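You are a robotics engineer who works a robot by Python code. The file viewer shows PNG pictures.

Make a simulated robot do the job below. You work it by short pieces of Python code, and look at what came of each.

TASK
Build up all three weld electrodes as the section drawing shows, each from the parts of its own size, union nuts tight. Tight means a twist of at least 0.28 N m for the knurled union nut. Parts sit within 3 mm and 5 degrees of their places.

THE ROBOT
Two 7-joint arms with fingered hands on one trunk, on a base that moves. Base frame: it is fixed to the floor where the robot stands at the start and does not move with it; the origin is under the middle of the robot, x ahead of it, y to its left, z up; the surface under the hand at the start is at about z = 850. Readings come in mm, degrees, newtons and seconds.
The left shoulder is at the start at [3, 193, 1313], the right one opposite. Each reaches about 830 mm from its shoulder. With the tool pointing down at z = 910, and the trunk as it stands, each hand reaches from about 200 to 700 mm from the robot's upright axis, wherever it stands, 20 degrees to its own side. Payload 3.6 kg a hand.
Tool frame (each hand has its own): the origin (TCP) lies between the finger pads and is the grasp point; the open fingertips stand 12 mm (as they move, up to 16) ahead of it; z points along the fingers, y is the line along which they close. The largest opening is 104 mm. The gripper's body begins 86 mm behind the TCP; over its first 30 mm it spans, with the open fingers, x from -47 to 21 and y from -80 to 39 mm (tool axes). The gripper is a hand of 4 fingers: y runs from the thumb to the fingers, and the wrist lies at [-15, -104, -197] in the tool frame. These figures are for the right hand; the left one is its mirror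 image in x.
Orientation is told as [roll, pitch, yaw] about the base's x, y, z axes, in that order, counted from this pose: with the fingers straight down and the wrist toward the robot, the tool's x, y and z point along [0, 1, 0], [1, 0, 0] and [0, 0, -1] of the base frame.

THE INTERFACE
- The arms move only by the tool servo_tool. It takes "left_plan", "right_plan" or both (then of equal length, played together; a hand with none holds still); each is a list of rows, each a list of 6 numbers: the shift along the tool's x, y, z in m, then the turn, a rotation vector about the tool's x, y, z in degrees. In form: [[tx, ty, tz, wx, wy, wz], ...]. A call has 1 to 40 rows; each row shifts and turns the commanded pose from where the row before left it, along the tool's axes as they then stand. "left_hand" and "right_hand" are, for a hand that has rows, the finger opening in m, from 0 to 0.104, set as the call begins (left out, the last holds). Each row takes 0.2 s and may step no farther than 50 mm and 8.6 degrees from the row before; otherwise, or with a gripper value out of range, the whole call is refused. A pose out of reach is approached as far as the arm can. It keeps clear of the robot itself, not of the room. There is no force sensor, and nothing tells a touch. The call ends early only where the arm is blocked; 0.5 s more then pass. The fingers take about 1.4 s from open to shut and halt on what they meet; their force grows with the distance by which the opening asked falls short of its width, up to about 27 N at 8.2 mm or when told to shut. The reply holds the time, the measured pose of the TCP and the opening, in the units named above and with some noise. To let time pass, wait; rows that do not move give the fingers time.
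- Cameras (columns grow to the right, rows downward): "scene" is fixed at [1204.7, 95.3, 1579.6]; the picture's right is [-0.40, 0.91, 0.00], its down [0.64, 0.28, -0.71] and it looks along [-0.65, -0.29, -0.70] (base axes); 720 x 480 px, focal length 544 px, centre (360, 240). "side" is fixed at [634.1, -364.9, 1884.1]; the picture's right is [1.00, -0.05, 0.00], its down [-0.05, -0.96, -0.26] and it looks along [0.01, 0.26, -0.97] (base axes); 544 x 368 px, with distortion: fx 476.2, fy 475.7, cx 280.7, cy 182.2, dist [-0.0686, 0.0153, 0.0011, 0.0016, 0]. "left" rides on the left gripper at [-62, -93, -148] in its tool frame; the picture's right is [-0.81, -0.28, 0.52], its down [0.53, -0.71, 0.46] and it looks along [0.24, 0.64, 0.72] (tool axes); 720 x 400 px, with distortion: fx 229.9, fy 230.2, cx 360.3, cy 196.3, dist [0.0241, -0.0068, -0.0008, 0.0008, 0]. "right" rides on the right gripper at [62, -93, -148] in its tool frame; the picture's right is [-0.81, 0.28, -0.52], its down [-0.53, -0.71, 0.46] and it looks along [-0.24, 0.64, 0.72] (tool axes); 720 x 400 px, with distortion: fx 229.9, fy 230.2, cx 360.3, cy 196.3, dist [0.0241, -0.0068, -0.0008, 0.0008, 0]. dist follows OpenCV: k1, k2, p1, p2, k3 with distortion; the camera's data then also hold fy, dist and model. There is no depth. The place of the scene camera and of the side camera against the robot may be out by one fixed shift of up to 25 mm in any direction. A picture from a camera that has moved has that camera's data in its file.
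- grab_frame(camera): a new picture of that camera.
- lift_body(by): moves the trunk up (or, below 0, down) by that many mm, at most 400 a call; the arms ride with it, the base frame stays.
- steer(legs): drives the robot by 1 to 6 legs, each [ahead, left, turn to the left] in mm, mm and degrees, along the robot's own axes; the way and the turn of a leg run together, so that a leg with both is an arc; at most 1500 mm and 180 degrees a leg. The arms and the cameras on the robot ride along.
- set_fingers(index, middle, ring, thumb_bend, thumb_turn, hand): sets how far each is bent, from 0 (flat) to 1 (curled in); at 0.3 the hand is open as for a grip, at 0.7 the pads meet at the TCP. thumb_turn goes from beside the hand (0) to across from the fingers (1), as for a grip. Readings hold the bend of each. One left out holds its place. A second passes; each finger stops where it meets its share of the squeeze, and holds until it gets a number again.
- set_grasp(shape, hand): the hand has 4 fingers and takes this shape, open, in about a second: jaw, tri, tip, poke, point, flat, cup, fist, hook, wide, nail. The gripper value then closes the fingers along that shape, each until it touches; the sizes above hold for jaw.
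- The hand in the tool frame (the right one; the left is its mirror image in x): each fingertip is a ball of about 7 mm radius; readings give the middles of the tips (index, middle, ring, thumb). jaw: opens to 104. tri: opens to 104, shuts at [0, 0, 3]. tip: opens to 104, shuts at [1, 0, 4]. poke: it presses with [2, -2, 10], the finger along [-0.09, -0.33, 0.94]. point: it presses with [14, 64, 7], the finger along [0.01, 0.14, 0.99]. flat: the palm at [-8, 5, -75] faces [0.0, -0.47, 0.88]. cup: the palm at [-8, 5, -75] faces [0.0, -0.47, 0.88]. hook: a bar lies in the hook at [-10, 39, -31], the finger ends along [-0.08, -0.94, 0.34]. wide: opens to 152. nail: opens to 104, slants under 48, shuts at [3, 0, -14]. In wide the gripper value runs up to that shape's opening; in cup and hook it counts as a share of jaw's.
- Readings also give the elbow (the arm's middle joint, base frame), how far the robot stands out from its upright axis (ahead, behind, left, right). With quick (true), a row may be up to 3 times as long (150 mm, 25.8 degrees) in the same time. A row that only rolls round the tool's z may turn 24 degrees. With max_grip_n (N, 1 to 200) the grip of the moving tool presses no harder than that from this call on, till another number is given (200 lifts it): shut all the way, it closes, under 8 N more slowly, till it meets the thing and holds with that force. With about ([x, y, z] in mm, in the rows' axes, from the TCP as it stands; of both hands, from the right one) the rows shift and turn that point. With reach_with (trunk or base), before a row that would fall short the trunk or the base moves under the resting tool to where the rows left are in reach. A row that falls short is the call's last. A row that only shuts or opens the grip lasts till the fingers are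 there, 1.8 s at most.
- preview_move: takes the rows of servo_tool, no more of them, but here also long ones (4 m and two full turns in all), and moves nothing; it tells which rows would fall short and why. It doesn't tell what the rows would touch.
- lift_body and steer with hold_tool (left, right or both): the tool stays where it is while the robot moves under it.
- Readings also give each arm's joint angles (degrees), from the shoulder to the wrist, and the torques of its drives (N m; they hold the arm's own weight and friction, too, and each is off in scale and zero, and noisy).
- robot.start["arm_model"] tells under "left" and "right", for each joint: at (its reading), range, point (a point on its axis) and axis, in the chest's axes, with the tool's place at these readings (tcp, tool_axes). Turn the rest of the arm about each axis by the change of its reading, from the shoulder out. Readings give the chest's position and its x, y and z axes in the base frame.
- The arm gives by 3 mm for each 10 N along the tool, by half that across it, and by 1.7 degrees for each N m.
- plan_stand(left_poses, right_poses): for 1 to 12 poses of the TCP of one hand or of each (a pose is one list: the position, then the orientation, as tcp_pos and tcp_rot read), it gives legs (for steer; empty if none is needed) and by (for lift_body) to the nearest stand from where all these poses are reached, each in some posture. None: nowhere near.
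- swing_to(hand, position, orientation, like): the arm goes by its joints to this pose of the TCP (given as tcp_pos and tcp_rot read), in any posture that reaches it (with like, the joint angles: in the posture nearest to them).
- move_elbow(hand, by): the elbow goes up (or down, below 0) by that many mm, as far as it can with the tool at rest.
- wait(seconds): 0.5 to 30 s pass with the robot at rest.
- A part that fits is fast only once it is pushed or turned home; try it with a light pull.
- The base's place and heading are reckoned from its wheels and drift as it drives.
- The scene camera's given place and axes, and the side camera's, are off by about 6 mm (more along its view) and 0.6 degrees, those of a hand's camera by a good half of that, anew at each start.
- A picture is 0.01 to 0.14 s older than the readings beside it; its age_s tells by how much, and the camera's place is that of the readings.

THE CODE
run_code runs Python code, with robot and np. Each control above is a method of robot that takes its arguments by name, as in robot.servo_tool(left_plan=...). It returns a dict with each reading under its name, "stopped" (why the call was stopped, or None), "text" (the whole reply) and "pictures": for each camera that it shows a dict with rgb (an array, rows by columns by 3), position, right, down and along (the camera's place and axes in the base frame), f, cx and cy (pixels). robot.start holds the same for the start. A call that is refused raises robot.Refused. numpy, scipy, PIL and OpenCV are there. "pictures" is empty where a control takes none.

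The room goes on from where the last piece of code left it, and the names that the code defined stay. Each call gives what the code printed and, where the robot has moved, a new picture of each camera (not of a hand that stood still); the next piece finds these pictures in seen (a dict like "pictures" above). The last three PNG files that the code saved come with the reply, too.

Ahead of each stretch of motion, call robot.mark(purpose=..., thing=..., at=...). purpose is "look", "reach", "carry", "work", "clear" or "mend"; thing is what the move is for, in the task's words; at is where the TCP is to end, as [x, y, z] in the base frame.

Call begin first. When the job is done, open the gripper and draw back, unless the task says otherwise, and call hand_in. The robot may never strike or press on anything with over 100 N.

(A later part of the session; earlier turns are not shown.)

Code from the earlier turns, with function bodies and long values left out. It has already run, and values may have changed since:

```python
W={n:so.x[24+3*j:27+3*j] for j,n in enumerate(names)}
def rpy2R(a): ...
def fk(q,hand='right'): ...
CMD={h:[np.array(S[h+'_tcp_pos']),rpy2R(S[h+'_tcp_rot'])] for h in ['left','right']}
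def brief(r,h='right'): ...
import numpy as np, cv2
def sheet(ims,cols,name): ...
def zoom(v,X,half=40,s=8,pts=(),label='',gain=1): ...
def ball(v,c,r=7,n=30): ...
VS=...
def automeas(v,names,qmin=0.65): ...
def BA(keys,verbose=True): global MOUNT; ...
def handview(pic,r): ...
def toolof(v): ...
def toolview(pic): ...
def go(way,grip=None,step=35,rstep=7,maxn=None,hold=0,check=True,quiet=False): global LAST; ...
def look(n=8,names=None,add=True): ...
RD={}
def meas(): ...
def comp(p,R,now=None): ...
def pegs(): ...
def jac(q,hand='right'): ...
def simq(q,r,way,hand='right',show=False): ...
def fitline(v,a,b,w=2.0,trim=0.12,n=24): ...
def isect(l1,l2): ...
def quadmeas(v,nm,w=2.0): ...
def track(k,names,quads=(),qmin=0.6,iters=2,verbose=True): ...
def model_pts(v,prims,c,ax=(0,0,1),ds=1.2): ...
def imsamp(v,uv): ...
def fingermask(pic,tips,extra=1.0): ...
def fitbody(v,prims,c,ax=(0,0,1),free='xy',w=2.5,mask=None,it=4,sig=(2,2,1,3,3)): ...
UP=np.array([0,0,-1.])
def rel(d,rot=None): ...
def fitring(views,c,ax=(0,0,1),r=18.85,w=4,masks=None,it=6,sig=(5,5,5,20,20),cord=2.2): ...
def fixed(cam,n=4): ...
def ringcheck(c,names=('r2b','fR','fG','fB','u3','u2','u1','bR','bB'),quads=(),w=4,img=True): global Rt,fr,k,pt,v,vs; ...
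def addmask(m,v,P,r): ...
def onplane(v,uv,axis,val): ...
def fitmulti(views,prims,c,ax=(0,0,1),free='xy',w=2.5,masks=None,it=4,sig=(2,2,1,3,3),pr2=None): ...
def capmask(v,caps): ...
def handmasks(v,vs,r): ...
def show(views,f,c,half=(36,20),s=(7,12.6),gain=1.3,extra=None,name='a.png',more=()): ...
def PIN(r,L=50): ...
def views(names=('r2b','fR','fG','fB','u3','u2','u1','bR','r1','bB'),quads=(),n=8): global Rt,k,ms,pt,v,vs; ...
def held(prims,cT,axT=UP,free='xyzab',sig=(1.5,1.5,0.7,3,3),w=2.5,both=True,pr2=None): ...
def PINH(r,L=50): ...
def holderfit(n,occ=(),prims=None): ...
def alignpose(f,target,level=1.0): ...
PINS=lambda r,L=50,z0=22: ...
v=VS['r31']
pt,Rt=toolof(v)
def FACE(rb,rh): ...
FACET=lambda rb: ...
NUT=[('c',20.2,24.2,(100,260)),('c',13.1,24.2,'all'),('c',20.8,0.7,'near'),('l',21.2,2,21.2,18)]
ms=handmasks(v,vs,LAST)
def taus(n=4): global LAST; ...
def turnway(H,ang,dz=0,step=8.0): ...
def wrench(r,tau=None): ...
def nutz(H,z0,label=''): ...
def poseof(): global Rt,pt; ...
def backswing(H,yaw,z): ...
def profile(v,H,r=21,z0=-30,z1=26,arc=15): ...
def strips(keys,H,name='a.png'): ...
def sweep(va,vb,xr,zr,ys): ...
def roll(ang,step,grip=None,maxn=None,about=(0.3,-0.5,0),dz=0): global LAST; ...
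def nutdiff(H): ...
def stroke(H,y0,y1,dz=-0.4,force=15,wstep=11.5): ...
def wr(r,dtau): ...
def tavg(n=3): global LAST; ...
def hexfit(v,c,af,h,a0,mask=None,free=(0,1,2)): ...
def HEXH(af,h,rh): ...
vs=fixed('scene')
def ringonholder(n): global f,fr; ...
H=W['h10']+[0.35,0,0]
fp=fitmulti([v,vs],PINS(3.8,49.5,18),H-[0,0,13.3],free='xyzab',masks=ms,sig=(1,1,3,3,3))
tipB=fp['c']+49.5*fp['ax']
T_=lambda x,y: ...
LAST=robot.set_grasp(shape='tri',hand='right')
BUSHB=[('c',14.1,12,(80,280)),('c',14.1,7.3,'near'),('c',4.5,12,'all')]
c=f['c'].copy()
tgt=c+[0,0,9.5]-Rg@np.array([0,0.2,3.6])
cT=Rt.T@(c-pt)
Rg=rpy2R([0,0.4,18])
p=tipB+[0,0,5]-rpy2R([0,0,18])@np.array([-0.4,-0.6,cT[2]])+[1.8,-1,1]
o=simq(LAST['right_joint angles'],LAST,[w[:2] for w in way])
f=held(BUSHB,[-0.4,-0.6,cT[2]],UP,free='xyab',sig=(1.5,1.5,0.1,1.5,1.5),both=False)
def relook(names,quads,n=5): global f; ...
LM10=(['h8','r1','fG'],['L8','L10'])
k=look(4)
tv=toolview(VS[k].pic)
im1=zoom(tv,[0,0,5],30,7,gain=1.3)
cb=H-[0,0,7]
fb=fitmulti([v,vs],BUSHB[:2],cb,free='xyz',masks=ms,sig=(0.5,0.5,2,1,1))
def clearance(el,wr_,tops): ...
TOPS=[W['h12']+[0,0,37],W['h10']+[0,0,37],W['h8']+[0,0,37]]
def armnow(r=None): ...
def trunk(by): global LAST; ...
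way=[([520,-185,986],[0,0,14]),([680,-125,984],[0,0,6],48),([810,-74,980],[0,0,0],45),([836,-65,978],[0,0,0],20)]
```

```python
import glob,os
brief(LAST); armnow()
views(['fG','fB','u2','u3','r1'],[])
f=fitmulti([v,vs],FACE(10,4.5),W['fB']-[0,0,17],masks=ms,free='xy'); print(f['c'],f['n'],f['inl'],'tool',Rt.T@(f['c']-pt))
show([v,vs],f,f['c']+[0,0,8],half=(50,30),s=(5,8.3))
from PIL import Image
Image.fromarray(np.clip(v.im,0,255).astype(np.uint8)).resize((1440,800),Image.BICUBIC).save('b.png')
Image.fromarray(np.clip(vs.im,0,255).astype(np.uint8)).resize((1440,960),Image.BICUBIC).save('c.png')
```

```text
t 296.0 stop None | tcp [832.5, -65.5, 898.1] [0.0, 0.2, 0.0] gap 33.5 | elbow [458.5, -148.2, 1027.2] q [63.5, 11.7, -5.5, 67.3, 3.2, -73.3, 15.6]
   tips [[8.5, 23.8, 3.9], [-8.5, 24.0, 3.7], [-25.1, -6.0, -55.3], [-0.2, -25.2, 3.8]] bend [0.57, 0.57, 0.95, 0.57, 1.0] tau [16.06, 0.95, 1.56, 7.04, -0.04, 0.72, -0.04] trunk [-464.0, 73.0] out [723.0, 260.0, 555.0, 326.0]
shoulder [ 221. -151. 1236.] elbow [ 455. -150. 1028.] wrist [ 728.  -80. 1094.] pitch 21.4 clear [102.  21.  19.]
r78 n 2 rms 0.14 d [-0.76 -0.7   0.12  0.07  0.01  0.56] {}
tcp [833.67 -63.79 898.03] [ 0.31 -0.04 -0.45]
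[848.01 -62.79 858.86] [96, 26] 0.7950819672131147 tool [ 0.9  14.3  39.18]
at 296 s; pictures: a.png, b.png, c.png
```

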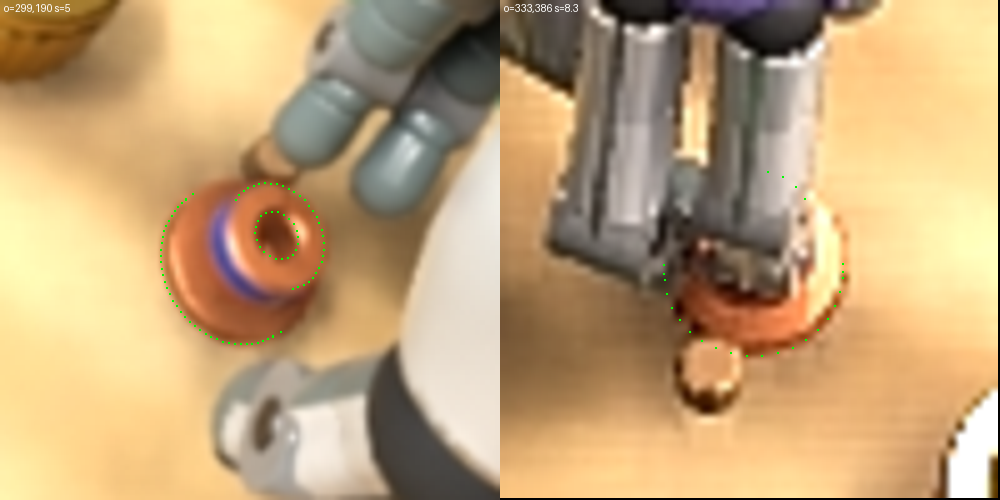

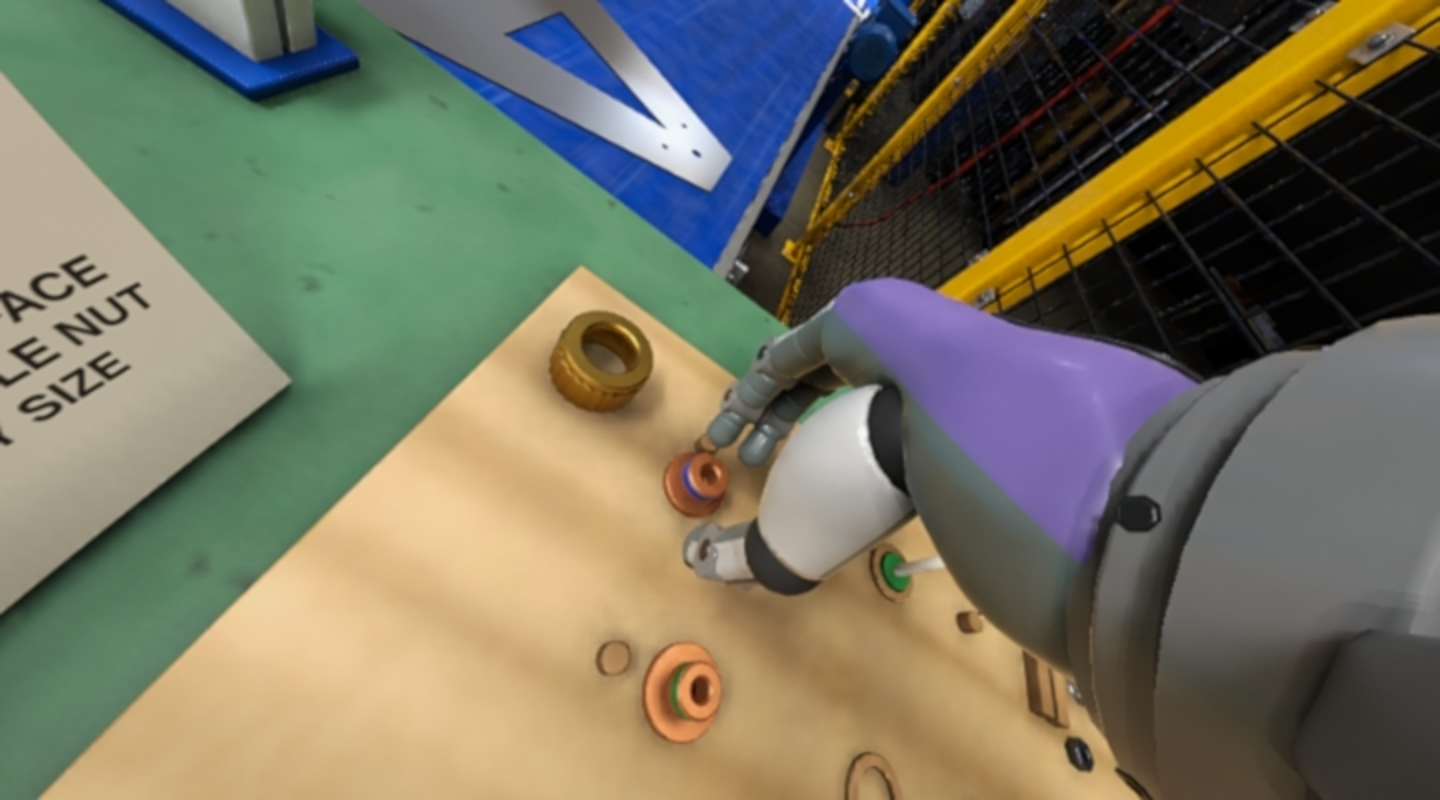

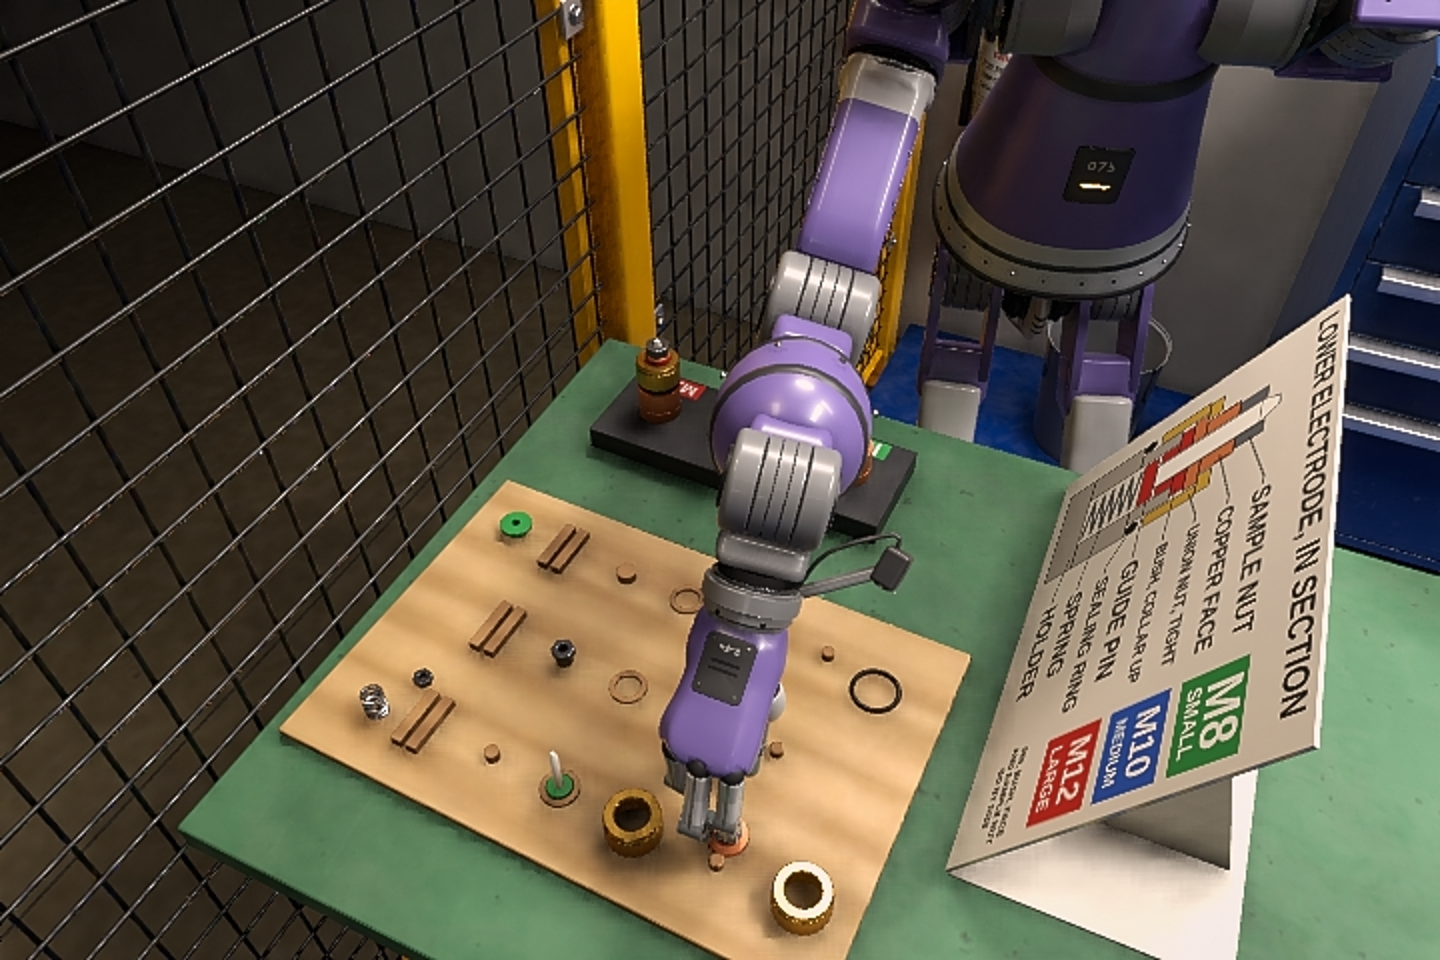

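```python
pg=vs.onz((333+(708-500)/8.3,386+372/8.3),867.2); print('peg',pg, 'side', W['g2'])
base=f['c'].copy(); base[2]=859.0
Rg=rpy2R([0,0,0]); 
for hh in (12.3,13.5,14.0):
    tgt=base+[0,0,hh]-Rg@np.array([0,0.5,3.7])
    out=[]
    for y in (24,21,18,15,13.8):
        for x in (8.5,-8.5):
            c=tgt+Rg@np.array([x,y,3.8]); dh=max(np.linalg.norm((c-pg)[:2])-4.8,0); out.append(np.hypot(dh,c[2]-pg[2]))
    print(hh,tgt,np.round(out,1))
o=simq(LAST['right_joint angles'],LAST,[(tgt+[0,0,10],Rg),(tgt,Rg),(tgt+[-12,0,24],Rg)],show=True)
print([clearance(e,w,TOPS) for q,e,w in o],TOPS)
```

```text
peg [871.35 -61.03 867.2 ] side [768.11 -59.83 867.54]
12.3 [847.51 -62.79 875.  ] [ 4.4  6.8  4.7  7.1  5.7  8.1  7.5  9.6  8.3 10.4]
13.5 [847.51 -62.79 876.2 ] [ 5.5  7.5  5.8  7.8  6.6  8.7  8.2 10.2  9.  10.9]
14.0 [847.51 -62.79 876.7 ] [ 6.   7.9  6.2  8.2  7.   9.   8.5 10.4  9.2 11.1]
[848. -63. 887.] q [ 66.  11.  -6.  60.   3. -69.  15.] elbow [ 465. -144. 1040.] wrist [ 743.  -78. 1084.]
[848. -63. 877.] q [ 66.  11.  -6.  59.   3. -67.  15.] elbow [ 463. -143. 1038.] wrist [ 743.  -78. 1074.]
[836. -63. 901.] q [ 64.  11.  -6.  67.   3. -73.  16.] elbow [ 458. -148. 1032.] wrist [ 731.  -78. 1098.]
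[array([111.,  32.,  24.]), array([111.,  31.,  22.]), array([105.,  24.,  20.])] [array([ 465.78, -300.65,  965.38]), array([ 470.7 , -200.84,  965.23]), array([ 476.31, -100.69,  965.51])]
at 296 s; pictures: none, as the robot has not moved
```

```python
Rg=rpy2R([0,0,4.4]); tgt=base+[0,0,13.5]-Rg@np.array([0,0.5,3.7])
robot.mark(purpose='reach',thing='copper face M10',at=np.round(tgt).tolist())
a=comp(tgt+[0,0,12],Rg,(pt,Rt)); b=comp(tgt,Rg,(pt,Rt))
go([a+(18,),b+(8,)],grip=28)
views(['fG','u2','u3','r1'],[])
f=held(FACE(10,4.5),Rt.T@(base-pt),Rt.T@[0,0,1],free='xy')
tp=np.array(LAST['right_fingertips'])@Rt.T+pt; print(tp)
show([v,vs],f,f['c']+[0,0,8],half=(40,24),s=(6,10),extra=[np.vstack([ball(x,t,6.2) for t in tp[[0,1,3]]]) for x in (v,vs)])
```

```text
cmd [849.8 -64.  881.2] [-0.3  0.1  4.8]
t 297.1 stop None | tcp [845.6, -62.4, 877.5] [-0.4, -0.3, 4.7] gap 29.4 | elbow [464.1, -148.3, 1037.1] q [65.5, 12.0, -6.0, 59.3, 6.5, -66.2, 9.9]
   tips [[8.7, 20.2, 4.1], [-8.8, 20.2, 3.8], [-25.1, -6.0, -55.3], [0.3, -21.8, 2.4]] bend [0.59, 0.61, 0.95, 0.58, 1.0] tau [14.14, 1.51, 1.5, 5.84, 0.04, 0.3, -0.02] trunk [-464.0, 73.0] out [735.0, 260.0, 555.0, 331.0]
r79 n 2 rms 0.06 d [ 0.19 -0.33  1.55  0.07 -0.02 -0.28] {}
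tcp [847.3  -62.49 876.63] [-0.6  -0.29  4.92]
held [848.02 -62.58 859.  ] tool [ 0.03  0.62 17.64] [-0.011, 0.005, -1.0] [80, 33] 0.59
[[866.7  -52.13 872.54]
 [868.2  -69.56 873.03]
 [843.14 -87.45 932.16]
 [825.57 -64.08 874.12]]
at 297 s; pictures: scene, right, side, a.png
```

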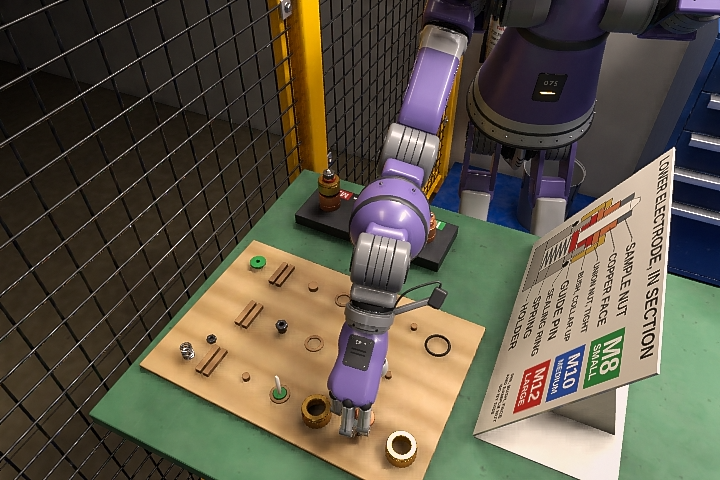

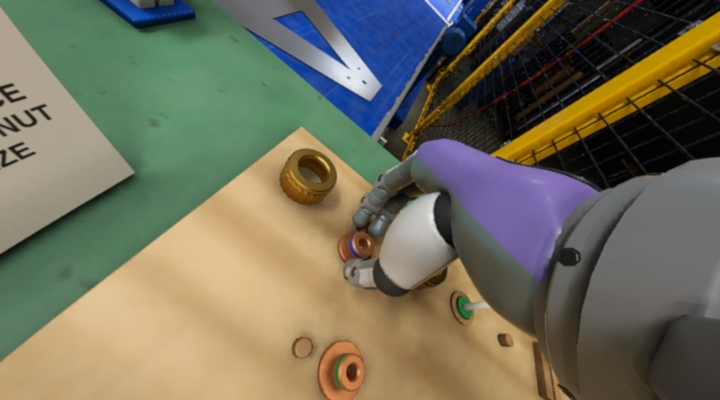

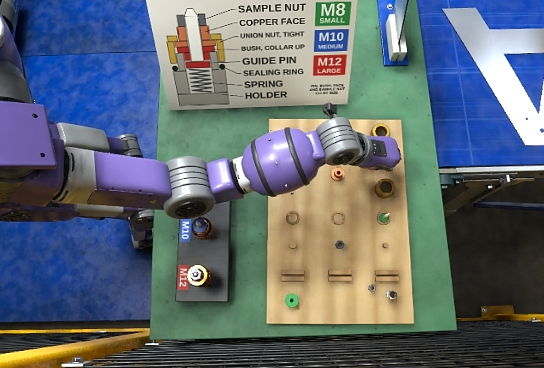

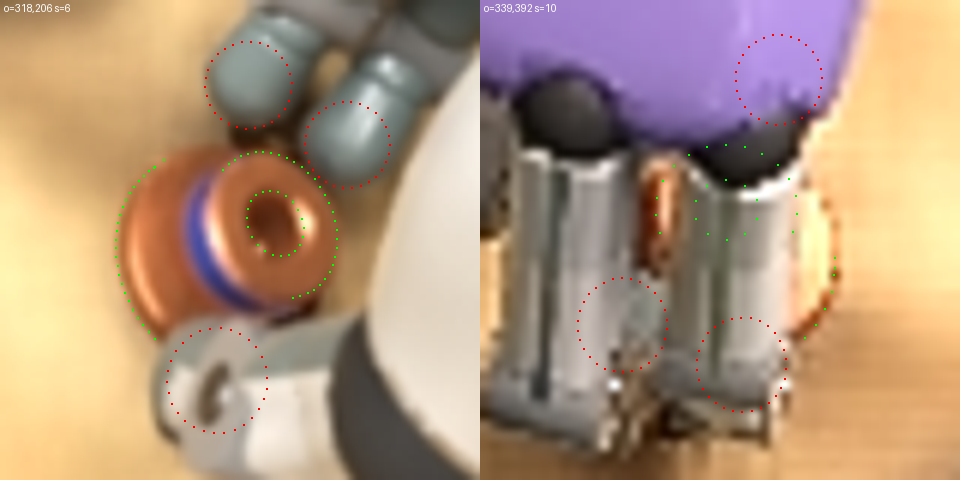

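```python
go([rel([0.3,0,-0.9])],grip=0,maxn=5,hold=1,check=False)
robot.mark(purpose='carry',thing='copper face M10',at=[471,-201,951])
go([rel([0,0,10])+(8,),rel([-8,0,26])+(16,)])
views(['fG','u2','u3','r1'],[])
f=held(FACE(10,4.5),(0,0.5,16.7),UP,free='xyzab',both=True,pr2=FACET(10))
tp=np.array(LAST['right_fingertips'])@Rt.T+pt
show([v,vs],f,f['c']+[0,0,8],half=(40,24),s=(6,10)); armnow()
```

```text
cmd [850.1 -64.  880.3] [-0.3  0.1  4.8]
t 298.4 stop None | tcp [847.1, -63.2, 874.9] [-0.4, -0.2, 4.7] gap 15.8 | elbow [461.5, -148.6, 1039.6] q [65.5, 12.0, -6.1, 58.8, 6.5, -65.9, 9.9]
   tips [[8.2, 13.2, 4.3], [-9.0, 12.9, 3.1], [-25.5, -6.7, -58.3], [0.2, -15.8, 3.4]] bend [0.65, 0.66, 0.97, 0.63, 1.0] tau [15.07, 0.92, 2.21, 5.67, 0.02, 0.42, -0.02] trunk [-464.0, 73.0] out [730.0, 260.0, 556.0, 331.0]
cmd [842.1 -64.  906.3] [-0.3  0.1  4.8]
t 300.5 stop None | tcp [840.3, -63.6, 905.0] [-0.5, 0.0, 4.6] gap 14.0 | elbow [462.3, -149.1, 1037.3] q [65.3, 12.5, -5.8, 65.4, 6.7, -72.3, 10.3]
   tips [[8.5, 12.9, 3.8], [-9.5, 14.5, 4.4], [-25.1, -4.6, -65.5], [0.7, -16.1, 3.1]] bend [0.65, 0.65, 1.0, 0.64, 1.0] tau [17.43, 1.42, 2.13, 6.77, -0.08, 0.65, -0.05] trunk [-464.0, 73.0] out [724.0, 260.0, 555.0, 329.0]
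r80 n 2 rms 0.07 d [-0.7   0.09  0.65 -0.02  0.    0.39] {}
tcp [840.23 -62.43 903.68] [-0.32 -0.05  4.31]
held [841.32 -62.09 887.5 ] tool [ 0.34  1.09 16.18] [0.023, -0.019, -1.0] [76, 22] 0.68
shoulder [ 221. -150. 1237.] elbow [ 462. -151. 1038.] wrist [ 736.  -84. 1103.] pitch 21.4 clear [104.  26.  27.]
at 301 s; pictures: scene, right, side, a.png
```

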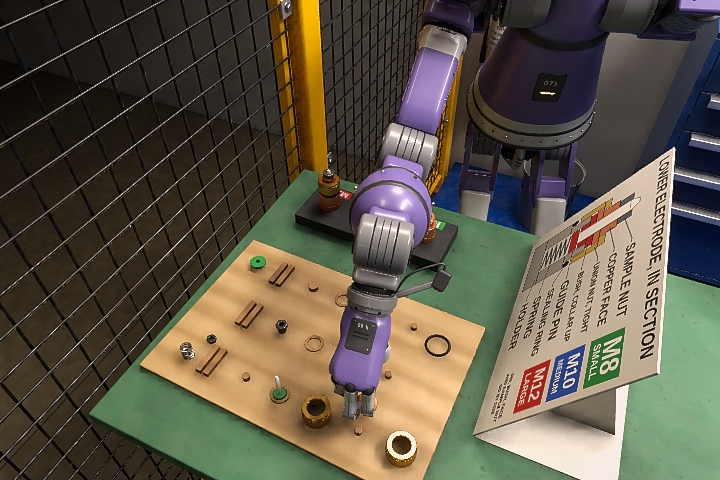

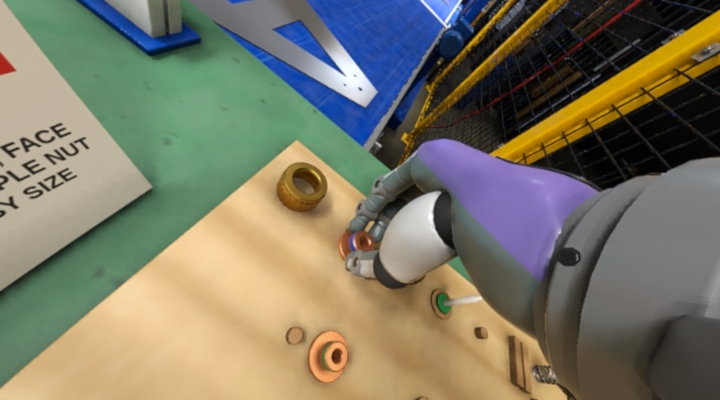

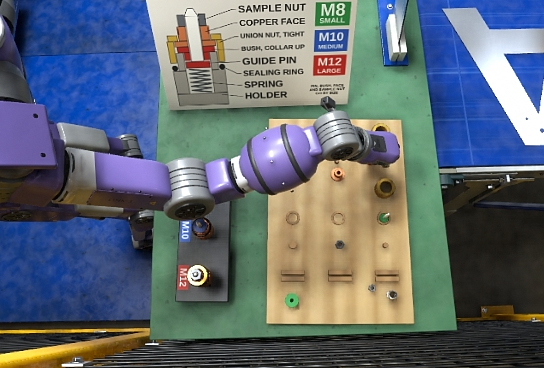

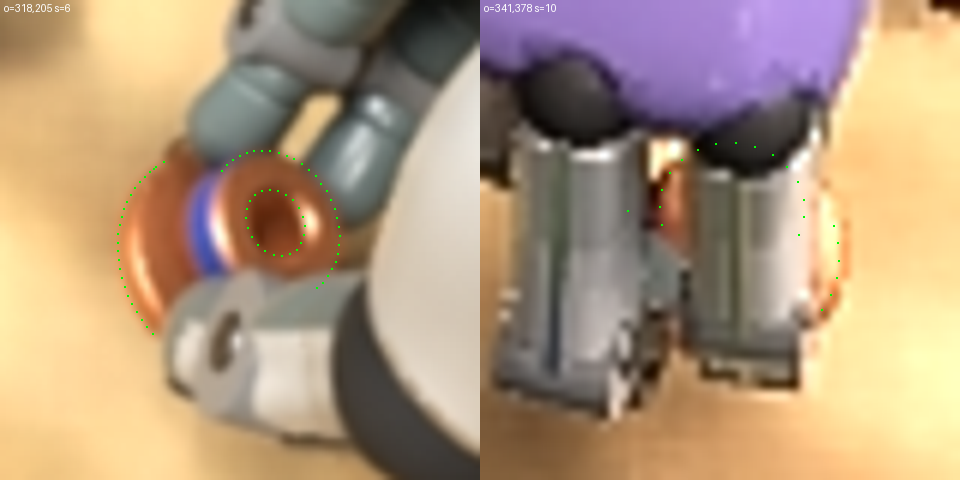

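```python
cTf=f['cT'].copy()
trunk(75)
H=W['h10']+[0.35,0,0]; print(H,tipB)
Rp=rpy2R([0,0,20]); pp=tipB+[0,0,7]-Rp@cTf+[1.5,-0.8,0.5]
way=[(np.array([740,-105,992.]),rpy2R([0,0,4])),(np.array([600,-160,1003.]),rpy2R([0,0,6])),(np.array([510,-192,1000.]),rpy2R([0,0,16])),(pp,Rp)]
o=simq(LAST['right_joint angles'],LAST,way,show=True)
```

```text
t 302.0 stop None | tcp [840.8, -61.8, 972.6] [-0.5, 0.5, 4.6] gap 14.0 | elbow [453.5, -133.2, 1171.9] q [64.6, 9.2, -5.5, 37.7, 4.7, -59.1, 7.5]
   tips [[8.5, 12.9, 3.8], [-9.5, 14.5, 4.4], [-25.1, -4.6, -65.5], [0.7, -16.1, 3.1]] bend [0.65, 0.65, 1.0, 0.64, 1.0] tau [19.0, 1.0, 1.42, 6.64, 0.01, 0.7, 0.02] trunk [-536.0, 0.0] out [724.0, 260.0, 569.0, 326.0]
shoulder [ 174. -163. 1312.] elbow [ 453. -136. 1173.] wrist [ 738.  -84. 1171.] pitch 6.8 clear [203. 156. 147.]
left [404.0, 587.3, 1154.0] [-28.3, 504.2, 1352.9]
cmd by preview [839.78 -62.64 976.67] guess [842.14 -64.05 981.27]
[ 471.05 -200.84  928.23] [ 470.84 -201.11  964.52]
[ 740. -105.  992.] q [ 40.  15.  -1.  86.   8. -82.  10.] elbow [ 378. -189. 1076.] wrist [ 637. -127. 1189.]
[ 600. -160. 1003.] q [ 16.  19.  10. 122.  16. -96.   9.] elbow [ 274. -246. 1027.] wrist [ 498. -186. 1200.]
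[ 510. -192. 1000.] q [ -2.  21.  23. 137.  31. -95.  -0.] elbow [ 187. -284. 1024.] wrist [ 414. -235. 1197.]
[ 471. -203.  988.] q [-12.  19.  29. 141.  37. -91.  -6.] elbow [ 138. -290. 1028.] wrist [ 378. -252. 1185.]
at 302 s; pictures: scene, right, left, side
```

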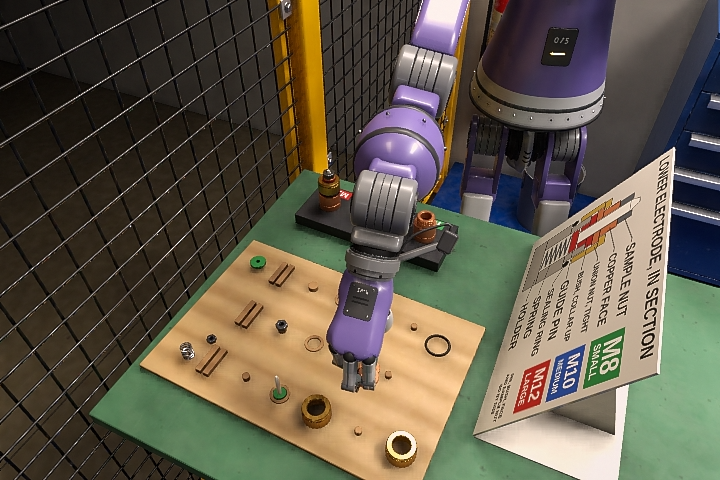

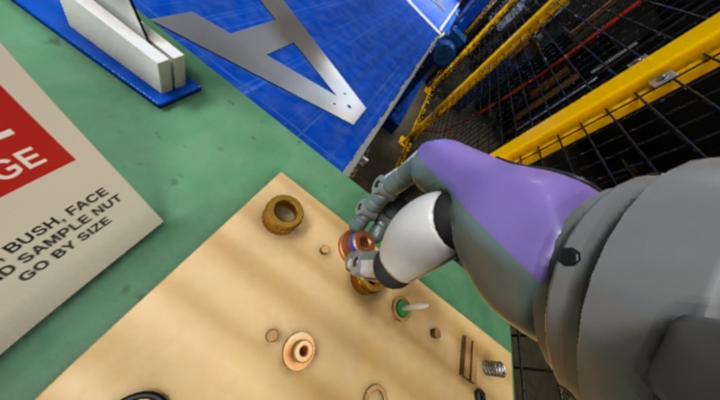

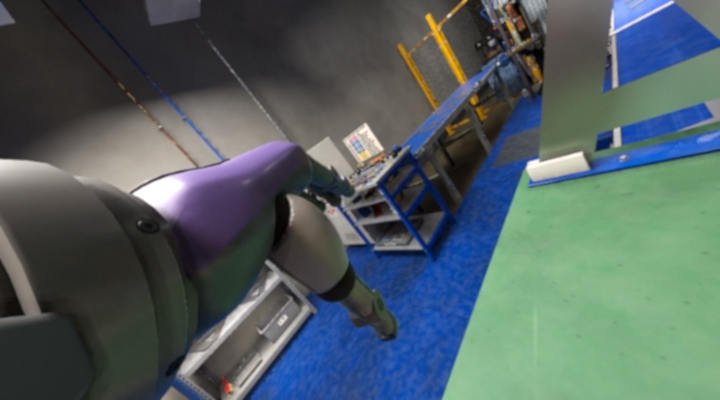

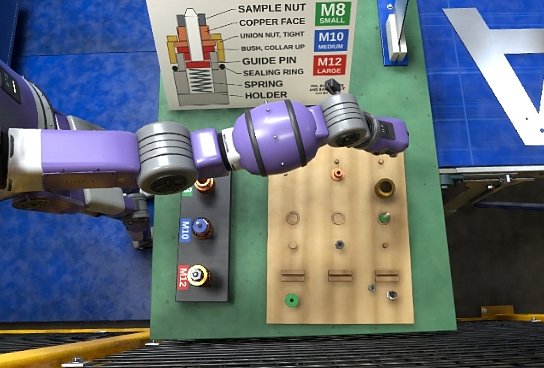

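```python
Rp=rpy2R([0,0,25]); pp=tipB+[0,0,9]-Rp@cTf+[0.5,-0.8,1.5]
way=[(np.array([740,-105,992.]),rpy2R([0,0,4])),(np.array([600,-160,1003.]),rpy2R([0,0,8])),(np.array([510,-192,1000.]),rpy2R([0,0,20])),(pp,Rp,20)]
o=simq(LAST['right_joint angles'],LAST,[w[:2] for w in way],show=True)
go(way)
views(*LM10)
f=held(FACE(10,4.5),cTf,UP,pr2=FACET(10))
print('tip - base',tipB-f['c'])
show([v,vs],f,f['c']+[0,0,0],half=(40,24),s=(6,10),extra=[model_pts(x,PINS(3.9,49.5),tipB-[0,0,49.5])[0] for x in (v,vs)])
```

```text
[ 740. -105.  992.] q [ 40.  15.  -1.  86.   8. -82.  10.] elbow [ 378. -189. 1076.] wrist [ 637. -127. 1189.]
[ 600. -160. 1003.] q [ 16.  20.  10. 122.  18. -95.   7.] elbow [ 274. -249. 1028.] wrist [ 499. -189. 1200.]
[ 510. -192. 1000.] q [ -2.  22.  24. 136.  35. -94.  -3.] elbow [ 188. -289. 1026.] wrist [ 417. -242. 1197.]
[ 470. -203.  991.] q [-12.  20.  30. 140.  41. -91. -10.] elbow [ 142. -297. 1031.] wrist [ 382. -260. 1188.]
cmd [ 470.5 -202.7  991.2] [ 0.  0. 25.]
t 305.4 stop None | tcp [470.2, -202.5, 992.5] [0.1, 0.0, 24.9] gap 15.3 | elbow [141.8, -317.4, 1044.4] q [-13.8, 24.6, 28.5, 139.9, 42.8, -88.2, -5.6]
   tips [[8.5, 12.9, 3.8], [-9.5, 14.5, 4.4], [-25.1, -4.6, -65.5], [0.7, -15.0, 2.9]] bend [0.65, 0.65, 1.0, 0.64, 1.0] tau [3.07, 5.29, 3.59, 5.21, 0.07, 0.6, 0.03] trunk [-536.0, 0.0] out [479.0, 260.0, 569.0, 413.0]
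r81 n 11 rms 0.12 d [ 0.46 -0.18  0.14 -0.01  0.02 -0.01] {}
tcp [ 471.28 -202.31  993.03] [ 0.09 -0.01 24.86]
held [ 472.53 -202.62  976.51] tool [-0.83  0.99 16.52] [0.053, 0.025, -0.998] [75, 5] 0.64
tip - base [ -1.69   1.51 -11.99]
at 305 s; pictures: scene, right, side, a.png
```

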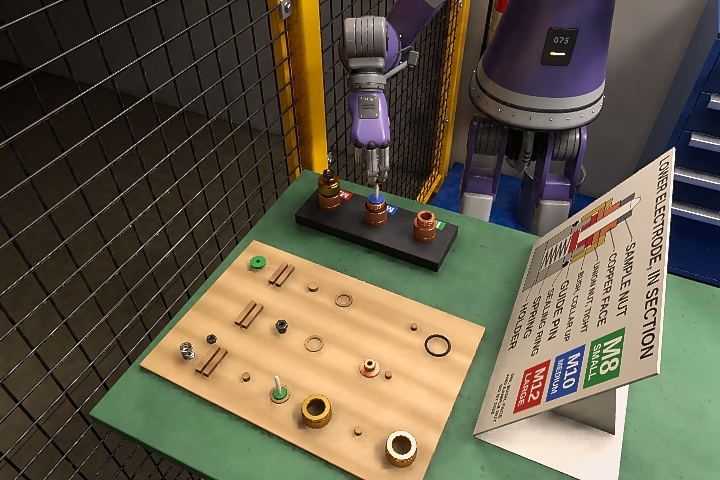

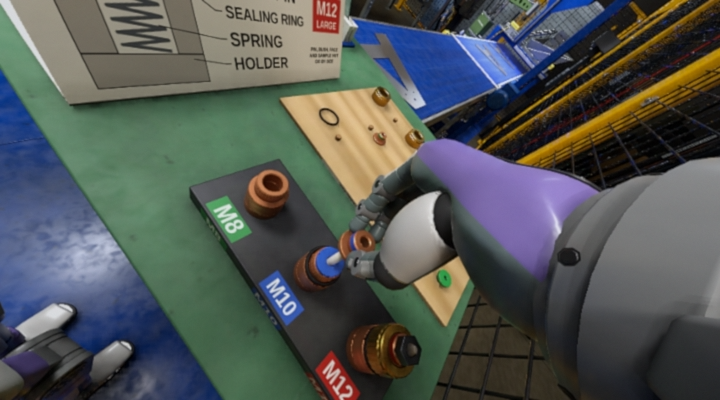

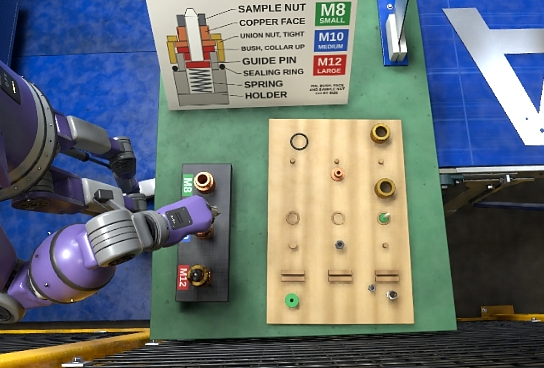

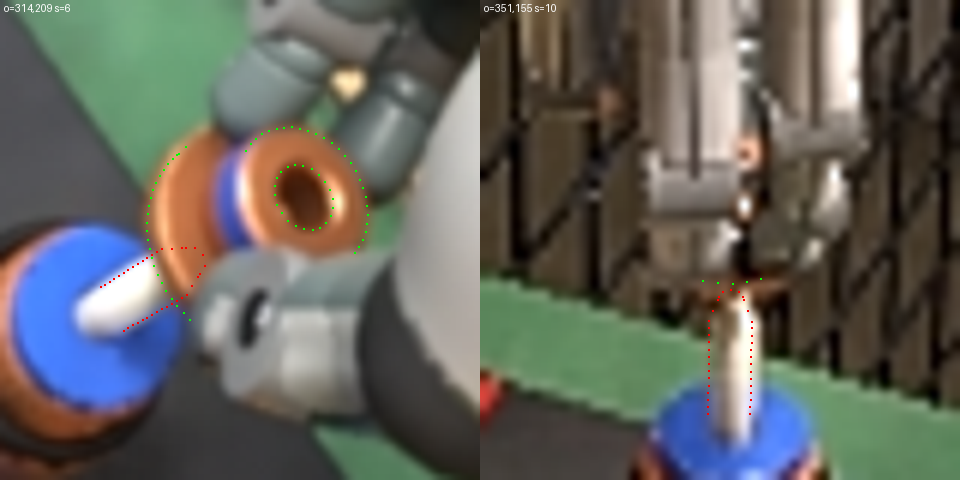

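```python
for fr_ in ('xy','xyz','xyzab'):
    for z in ((15.5,16.3,17.1) if fr_=='xy' else (16.3,)):
        g=held(FACE(10,4.5),(0,0.8,z),UP,free=fr_,both=False,sig=(2,2,2,4,4))
m0=ms[0]|capmask(v,[(f['c']+[0,0,2],f['c']+[0,0,3],16)])
fp=fitmulti([v,vs],[('l',3.9,19,3.9,42)],tipB-[0,0,49.5],free='xy',masks=[m0,ms[1]]); print(fp['c']+[0,0,49.5]-tipB,fp['n'],fp['inl'])
fb=fitmulti([v,vs],[('c',14.1,12,(-130,130))],H+[0,0,-7],free='xy',masks=[m0,ms[1]]); print(fb['c']-H,fb['n'],fb['inl'])
sheet([zoom(v,tipB,36,7,[(fp['P'][0],(255,0,0)),(fb['P'][0],(0,255,0))]),zoom(vs,tipB-[0,0,10],18,14,[(fp['P'][1],(255,0,0)),(fb['P'][1],(0,255,0))])],2,'a.png')
```

```text
held [ 471.78 -201.6   977.53] tool [ 0.41  0.75 15.5 ] [0.0, 0.0, -1.0] [75] 0.59
held [ 472.37 -201.68  976.73] tool [ 0.09  1.25 16.3 ] [0.0, 0.0, -1.0] [75] 0.60
held [ 472.99 -201.81  975.93] tool [-0.29  1.76 17.1 ] [0.0, 0.0, -1.0] [75] 0.59
held [ 473.32 -201.86  975.44] tool [-0.47  2.03 17.59] [0.0, 0.0, -1.0] [75] 0.60
held [ 473.01 -202.32  975.8 ] tool [-0.77  1.56 17.22] [0.028, 0.016, -0.999] [75] 0.60
[-0.49  0.39  0.  ] [21, 14] 1.0
[-0.93  0.48 -7.  ] [53, 25] 0.5641025641025641
at 305 s; pictures: a.png
```

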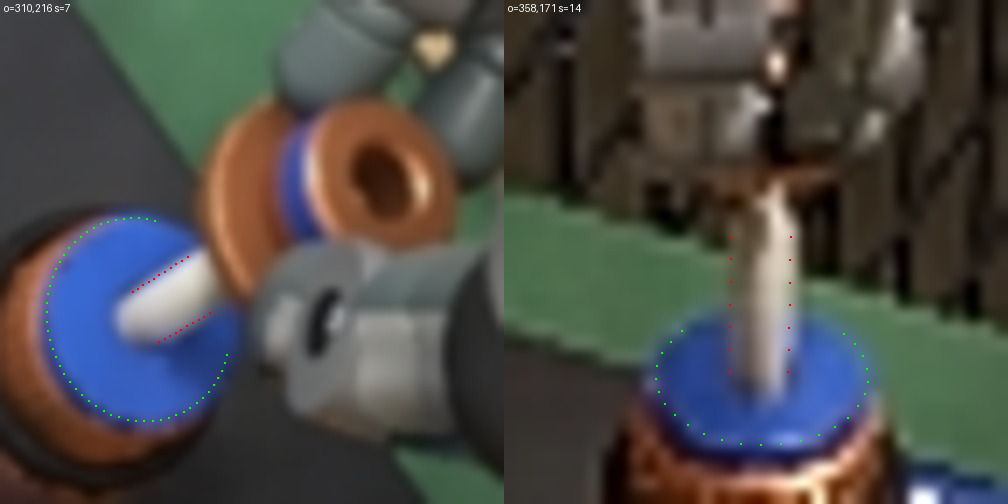

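```python
f=dict(f); f['cT']=np.array([-0.2,1.2,16.5]); f['c']=pt+Rt@f['cT']; f['ax']=Rt@np.array([0.01,0.005,-1.0]); 
tip=tipB+[-0.4,0.35,0]; ctr=H+[-0.5,0.2,0]
go([alignpose(f,tip+[0,0,3],0.5)+(9,),alignpose(f,tip+[0,0,-6],0.5)+(4.5,),alignpose(f,ctr+[0,0,11],0.5)+(7,)])
relook(*LM10)
g=held(FACE(10,4.5),f['cT'],UP,pr2=FACET(10),free='xyab'); print(g['c']-H, f['c']-H)
show([v,vs],g,g['c']+[0,0,4],half=(40,24),s=(6,10))
```

```text
cmd [ 468.6 -201.4  953.9] [ 0.2 -0.1 25. ]
t 307.2 stop None | tcp [467.8, -202.4, 955.6] [0.1, 0.2, 24.9] gap 14.6 | elbow [119.1, -311.4, 1040.5] q [-17.1, 21.7, 26.0, 136.2, 39.5, -81.3, -9.6]
   tips [[8.5, 12.9, 3.8], [-9.5, 14.5, 4.4], [-25.1, -4.6, -65.5], [0.9, -15.3, 2.5]] bend [0.65, 0.65, 1.0, 0.64, 1.0] tau [1.26, 4.18, 3.69, 5.28, 0.13, 0.79, -0.04] trunk [-536.0, 0.0] out [479.0, 260.0, 569.0, 404.0]
r82 n 10 rms 0.13 d [ 0.49 -0.68  0.6  -0.   -0.04  0.02] {}
tcp [ 469.41 -201.59  955.9 ] [ 0.1   0.18 24.87]
held [ 470.45 -201.09  939.39] tool [-0.01  1.2  16.5 ] [-0.01, -0.036, -0.999] [74, 4] 0.65
[-0.6  -0.26 11.17] [-0.53 -0.43 11.17]
at 307 s; pictures: scene, right, side, a.png
```

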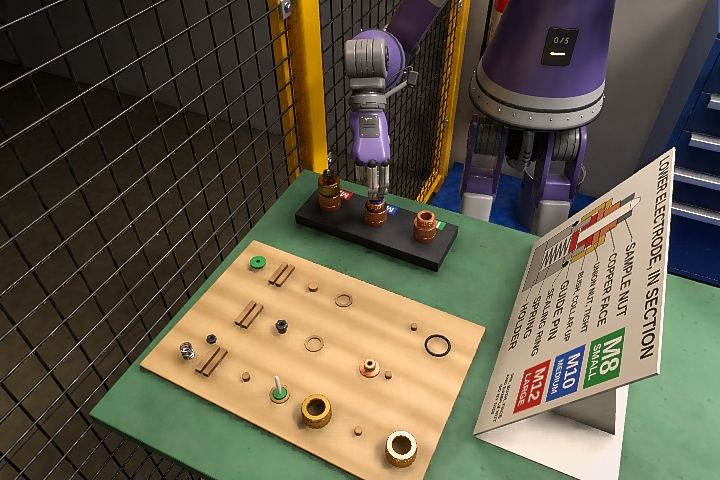

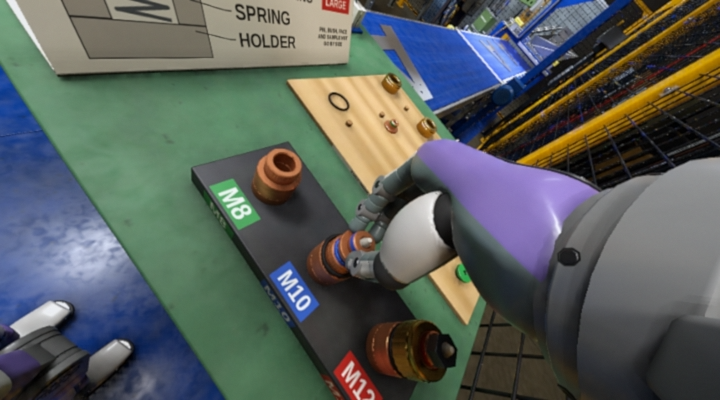

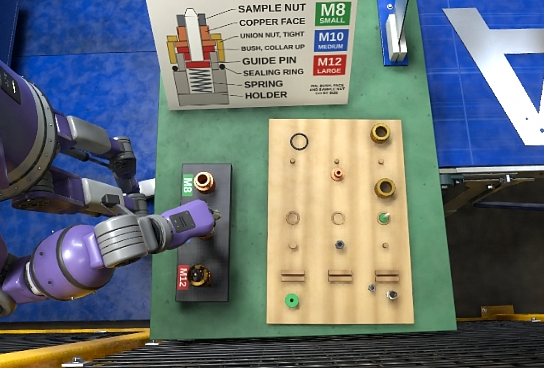

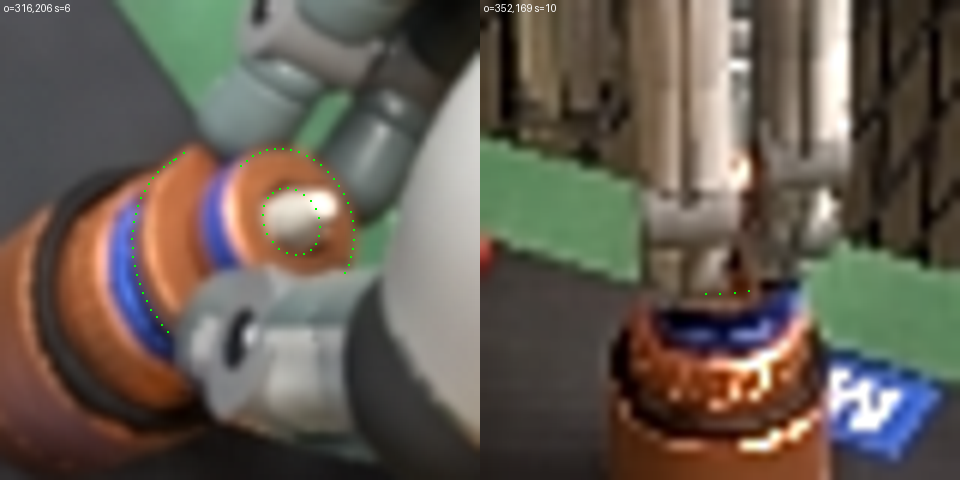

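```python
f['ax']=np.array([0,0,1.])
go([alignpose(f,H+[-0.3,0.1,5.6],0)+(3,)],quiet=True)
robot.mark(purpose='clear',thing='copper face M10',at=[470,-201,986])
go([],grip=33,hold=1,check=False,quiet=True)
go([rel([0,0,36])+(18,)])
views(*LM10)
g=fitmulti([v,vs],FACE(10,4.5)[:1]+FACE(10,4.5)[2:],H+[0,0,5],free='xyz',masks=ms,pr2=FACET(10)); print(g['c']-H,g['n'],g['inl'])
show([v,vs],g,g['c']+[0,0,4],half=(36,22),s=(7,11))
```

```text
cmd [ 468.8 -200.9  984.3] [ 0.2 -0.1 25. ]
t 310.4 stop None | tcp [468.7, -200.3, 987.2] [0.2, 0.1, 24.9] gap 31.8 | elbow [136.8, -320.1, 1043.8] q [-14.9, 24.4, 27.8, 139.8, 42.1, -86.9, -5.7]
   tips [[8.7, 22.5, 4.1], [-8.7, 23.4, 4.2], [-24.9, -6.5, -56.1], [-0.4, -24.4, 3.2]] bend [0.57, 0.58, 0.95, 0.58, 1.0] tau [2.77, 5.19, 3.94, 4.99, 0.18, 0.54, -0.01] trunk [-536.0, 0.0] out [479.0, 260.0, 569.0, 411.0]
r83 n 11 rms 0.15 d [ 0.51 -0.24  0.23 -0.07 -0.    0.04] {}
tcp [ 469.29 -200.65  987.08] [ 0.11  0.13 24.78]
[-0.65  0.62  5.33] [63, 35] 0.6020408163265306
at 310 s; pictures: scene, right, side, a.png
```

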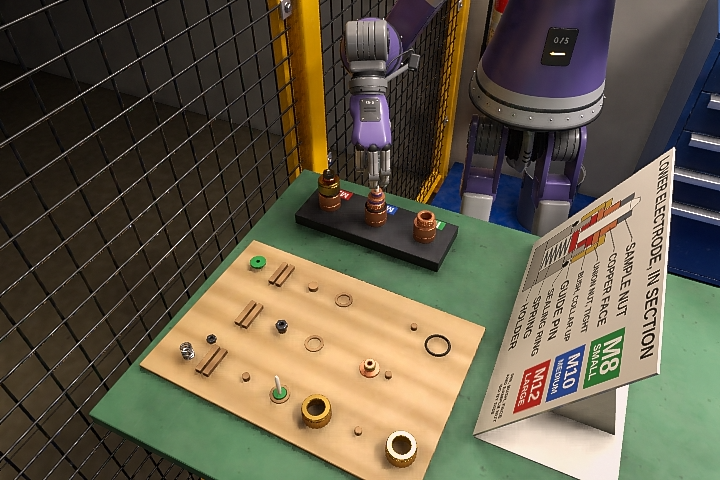

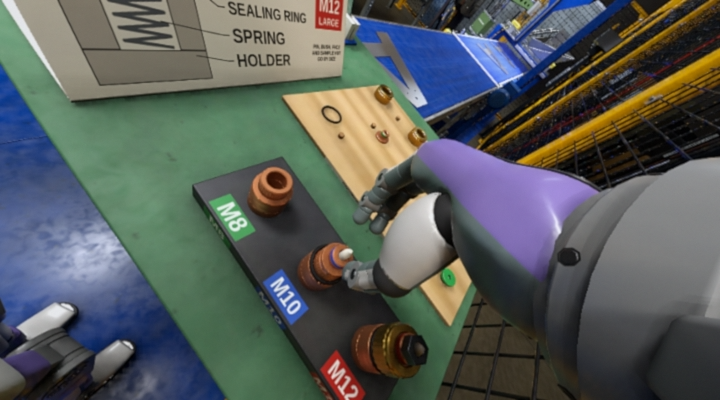

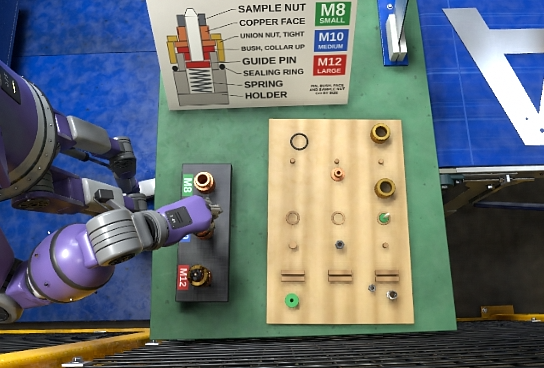

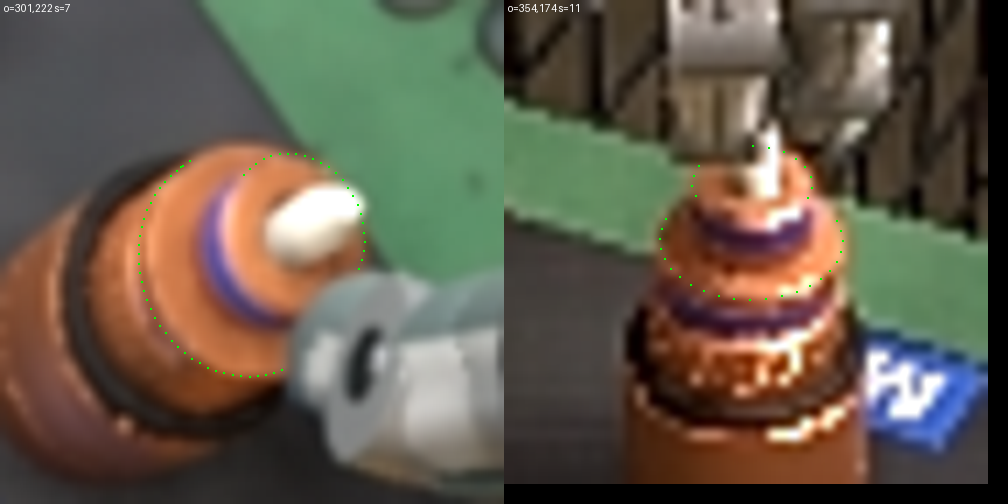

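```python
TOPS=[W['h12']+[0,0,37],W['h10']+[0,0,37],W['h8']+[0,0,0]]
RLOW=RD['r80']; 
way=[(np.array([520,-192,1000.]),rpy2R([0,0,16])),(np.array([640,-168,1004.]),rpy2R([0,0,4])),(np.array([842,-128,990.]),rpy2R([0,0,0]))]
o=simq(LAST['right_joint angles'],LAST,way,show=True); qs=o[-1][0]
for zz in (915,):
    o2=simq(qs,RLOW,[([842,-128,zz],[0,0,0]),([862,-126,905],[0,0,0]),([869.2,-126.3,874.8],[0,0,0]),([869.2,-126.3,900],[0,0,0]),([842,-126.3,912],[0,0,0])],show=True); print([clearance(e,w,TOPS) for q,e,w in o2])
```

```text
[ 520. -192. 1000.] q [ -2.  26.  20. 135.  33. -92.   4.] elbow [ 196. -307. 1034.] wrist [ 424. -235. 1197.]
[ 640. -168. 1004.] q [ 21.  24.   6. 113.  18. -92.  13.] elbow [ 304. -263. 1045.] wrist [ 537. -190. 1201.]
[ 842. -128.  990.] q [ 62.  16.  -6.  44.   9. -63.   9.] elbow [ 451. -175. 1166.] wrist [ 738. -143. 1187.]
[ 842 -128  915] q [ 64.  19.  -3.  67.  10. -74.  11.] elbow [ 461. -187. 1039.] wrist [ 738. -143. 1112.]
[ 862 -126  905] q [ 68.  18.  -4.  58.  10. -68.   9.] elbow [ 474. -178. 1055.] wrist [ 758. -141. 1102.]
[ 869. -126.  875.] q [ 69.  17.  -5.  50.  10. -62.   9.] elbow [ 477. -173. 1059.] wrist [ 765. -141. 1072.]
[ 869. -126.  900.] q [ 70.  18.  -5.  54.  10. -66.   9.] elbow [ 479. -175. 1062.] wrist [ 765. -141. 1097.]
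[ 842. -126.  912.] q [ 64.  19.  -4.  67.  10. -73.  11.] elbow [ 460. -186. 1039.] wrist [ 738. -141. 1109.]
[array([74., 14., 80.]), array([90., 31., 87.]), array([97., 36., 87.]), array([97., 39., 91.]), array([74., 14., 78.])]
at 310 s; pictures: none, as the robot has not moved
```

```python
robot.mark(purpose='reach',thing='union nut',at=[869,-126,875])
way=[(np.array([520,-192,1000.]),rpy2R([0,0,16])),(np.array([640,-168,1004.]),rpy2R([0,0,4])),(np.array([848,-127,992.]),rpy2R([0,0,0]))]
go(way,grip=58,step=42)
trunk(-62)
views(['fG','u2','u3','r1'],[])
f=fitmulti([v,vs],NUT,W['u3']-[0,0,24],masks=ms,free='xy'); print(f['c'],f['n'],f['inl'],'tool',Rt.T@(f['c']-pt))
show([v,vs],f,f['c']+[0,0,12],half=(50,30),s=(5,8.3))
```

```text
cmd [ 848. -127.  992.] [0. 0. 0.]
t 313.0 stop None | tcp [846.8, -126.5, 991.5] [-0.4, 0.5, -0.2] gap 56.1 | elbow [456.2, -166.4, 1176.2] q [64.8, 15.7, -6.5, 40.0, 8.7, -61.9, 8.2]
   tips [[8.4, 36.5, 3.5], [-8.8, 36.4, 3.3], [-24.9, -6.5, -56.1], [0.0, -37.2, 2.8]] bend [0.48, 0.48, 0.95, 0.49, 1.0] tau [18.74, 1.51, 1.56, 6.96, -0.13, 0.7, 0.05] trunk [-536.0, 0.0] out [728.0, 260.0, 569.0, 386.0]
t 314.3 stop None | tcp [848.7, -127.1, 932.6] [0.2, 0.1, -0.2] gap 56.1 | elbow [463.7, -176.4, 1062.9] q [64.8, 17.0, -1.7, 62.8, 8.4, -72.3, 8.8]
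   tips [[8.4, 36.5, 3.5], [-8.8, 36.4, 3.3], [-24.9, -6.5, -56.1], [0.0, -37.2, 2.8]] bend [0.48, 0.48, 0.95, 0.49, 1.0] tau [16.62, 2.01, 1.9, 7.3, -0.12, 0.58, -0.01] trunk [-474.0, 62.0] out [728.0, 260.0, 559.0, 387.0]
shoulder [ 215. -151. 1252.] elbow [ 464. -177. 1063.] wrist [ 744. -142. 1129.] pitch 19.4 clear [95. 39. 93.]
left [403.9, 586.8, 1095.5] [-10.7, 493.8, 1331.2]
cmd by preview [ 847.7  -126.93  929.62] guess [ 848. -127.  930.]
r84 n 3 rms 0.18 d [-0.35  0.45  0.8   0.   -0.07 -0.14] {}
tcp [ 848.66 -126.96  931.29] [ 0.11  0.17 -0.08]
[ 869.79 -125.94  859.03] [186, 65] 0.6932270916334662 tool [ 0.91 21.34 72.19]
at 314 s; pictures: scene, right, left, side, a.png
```

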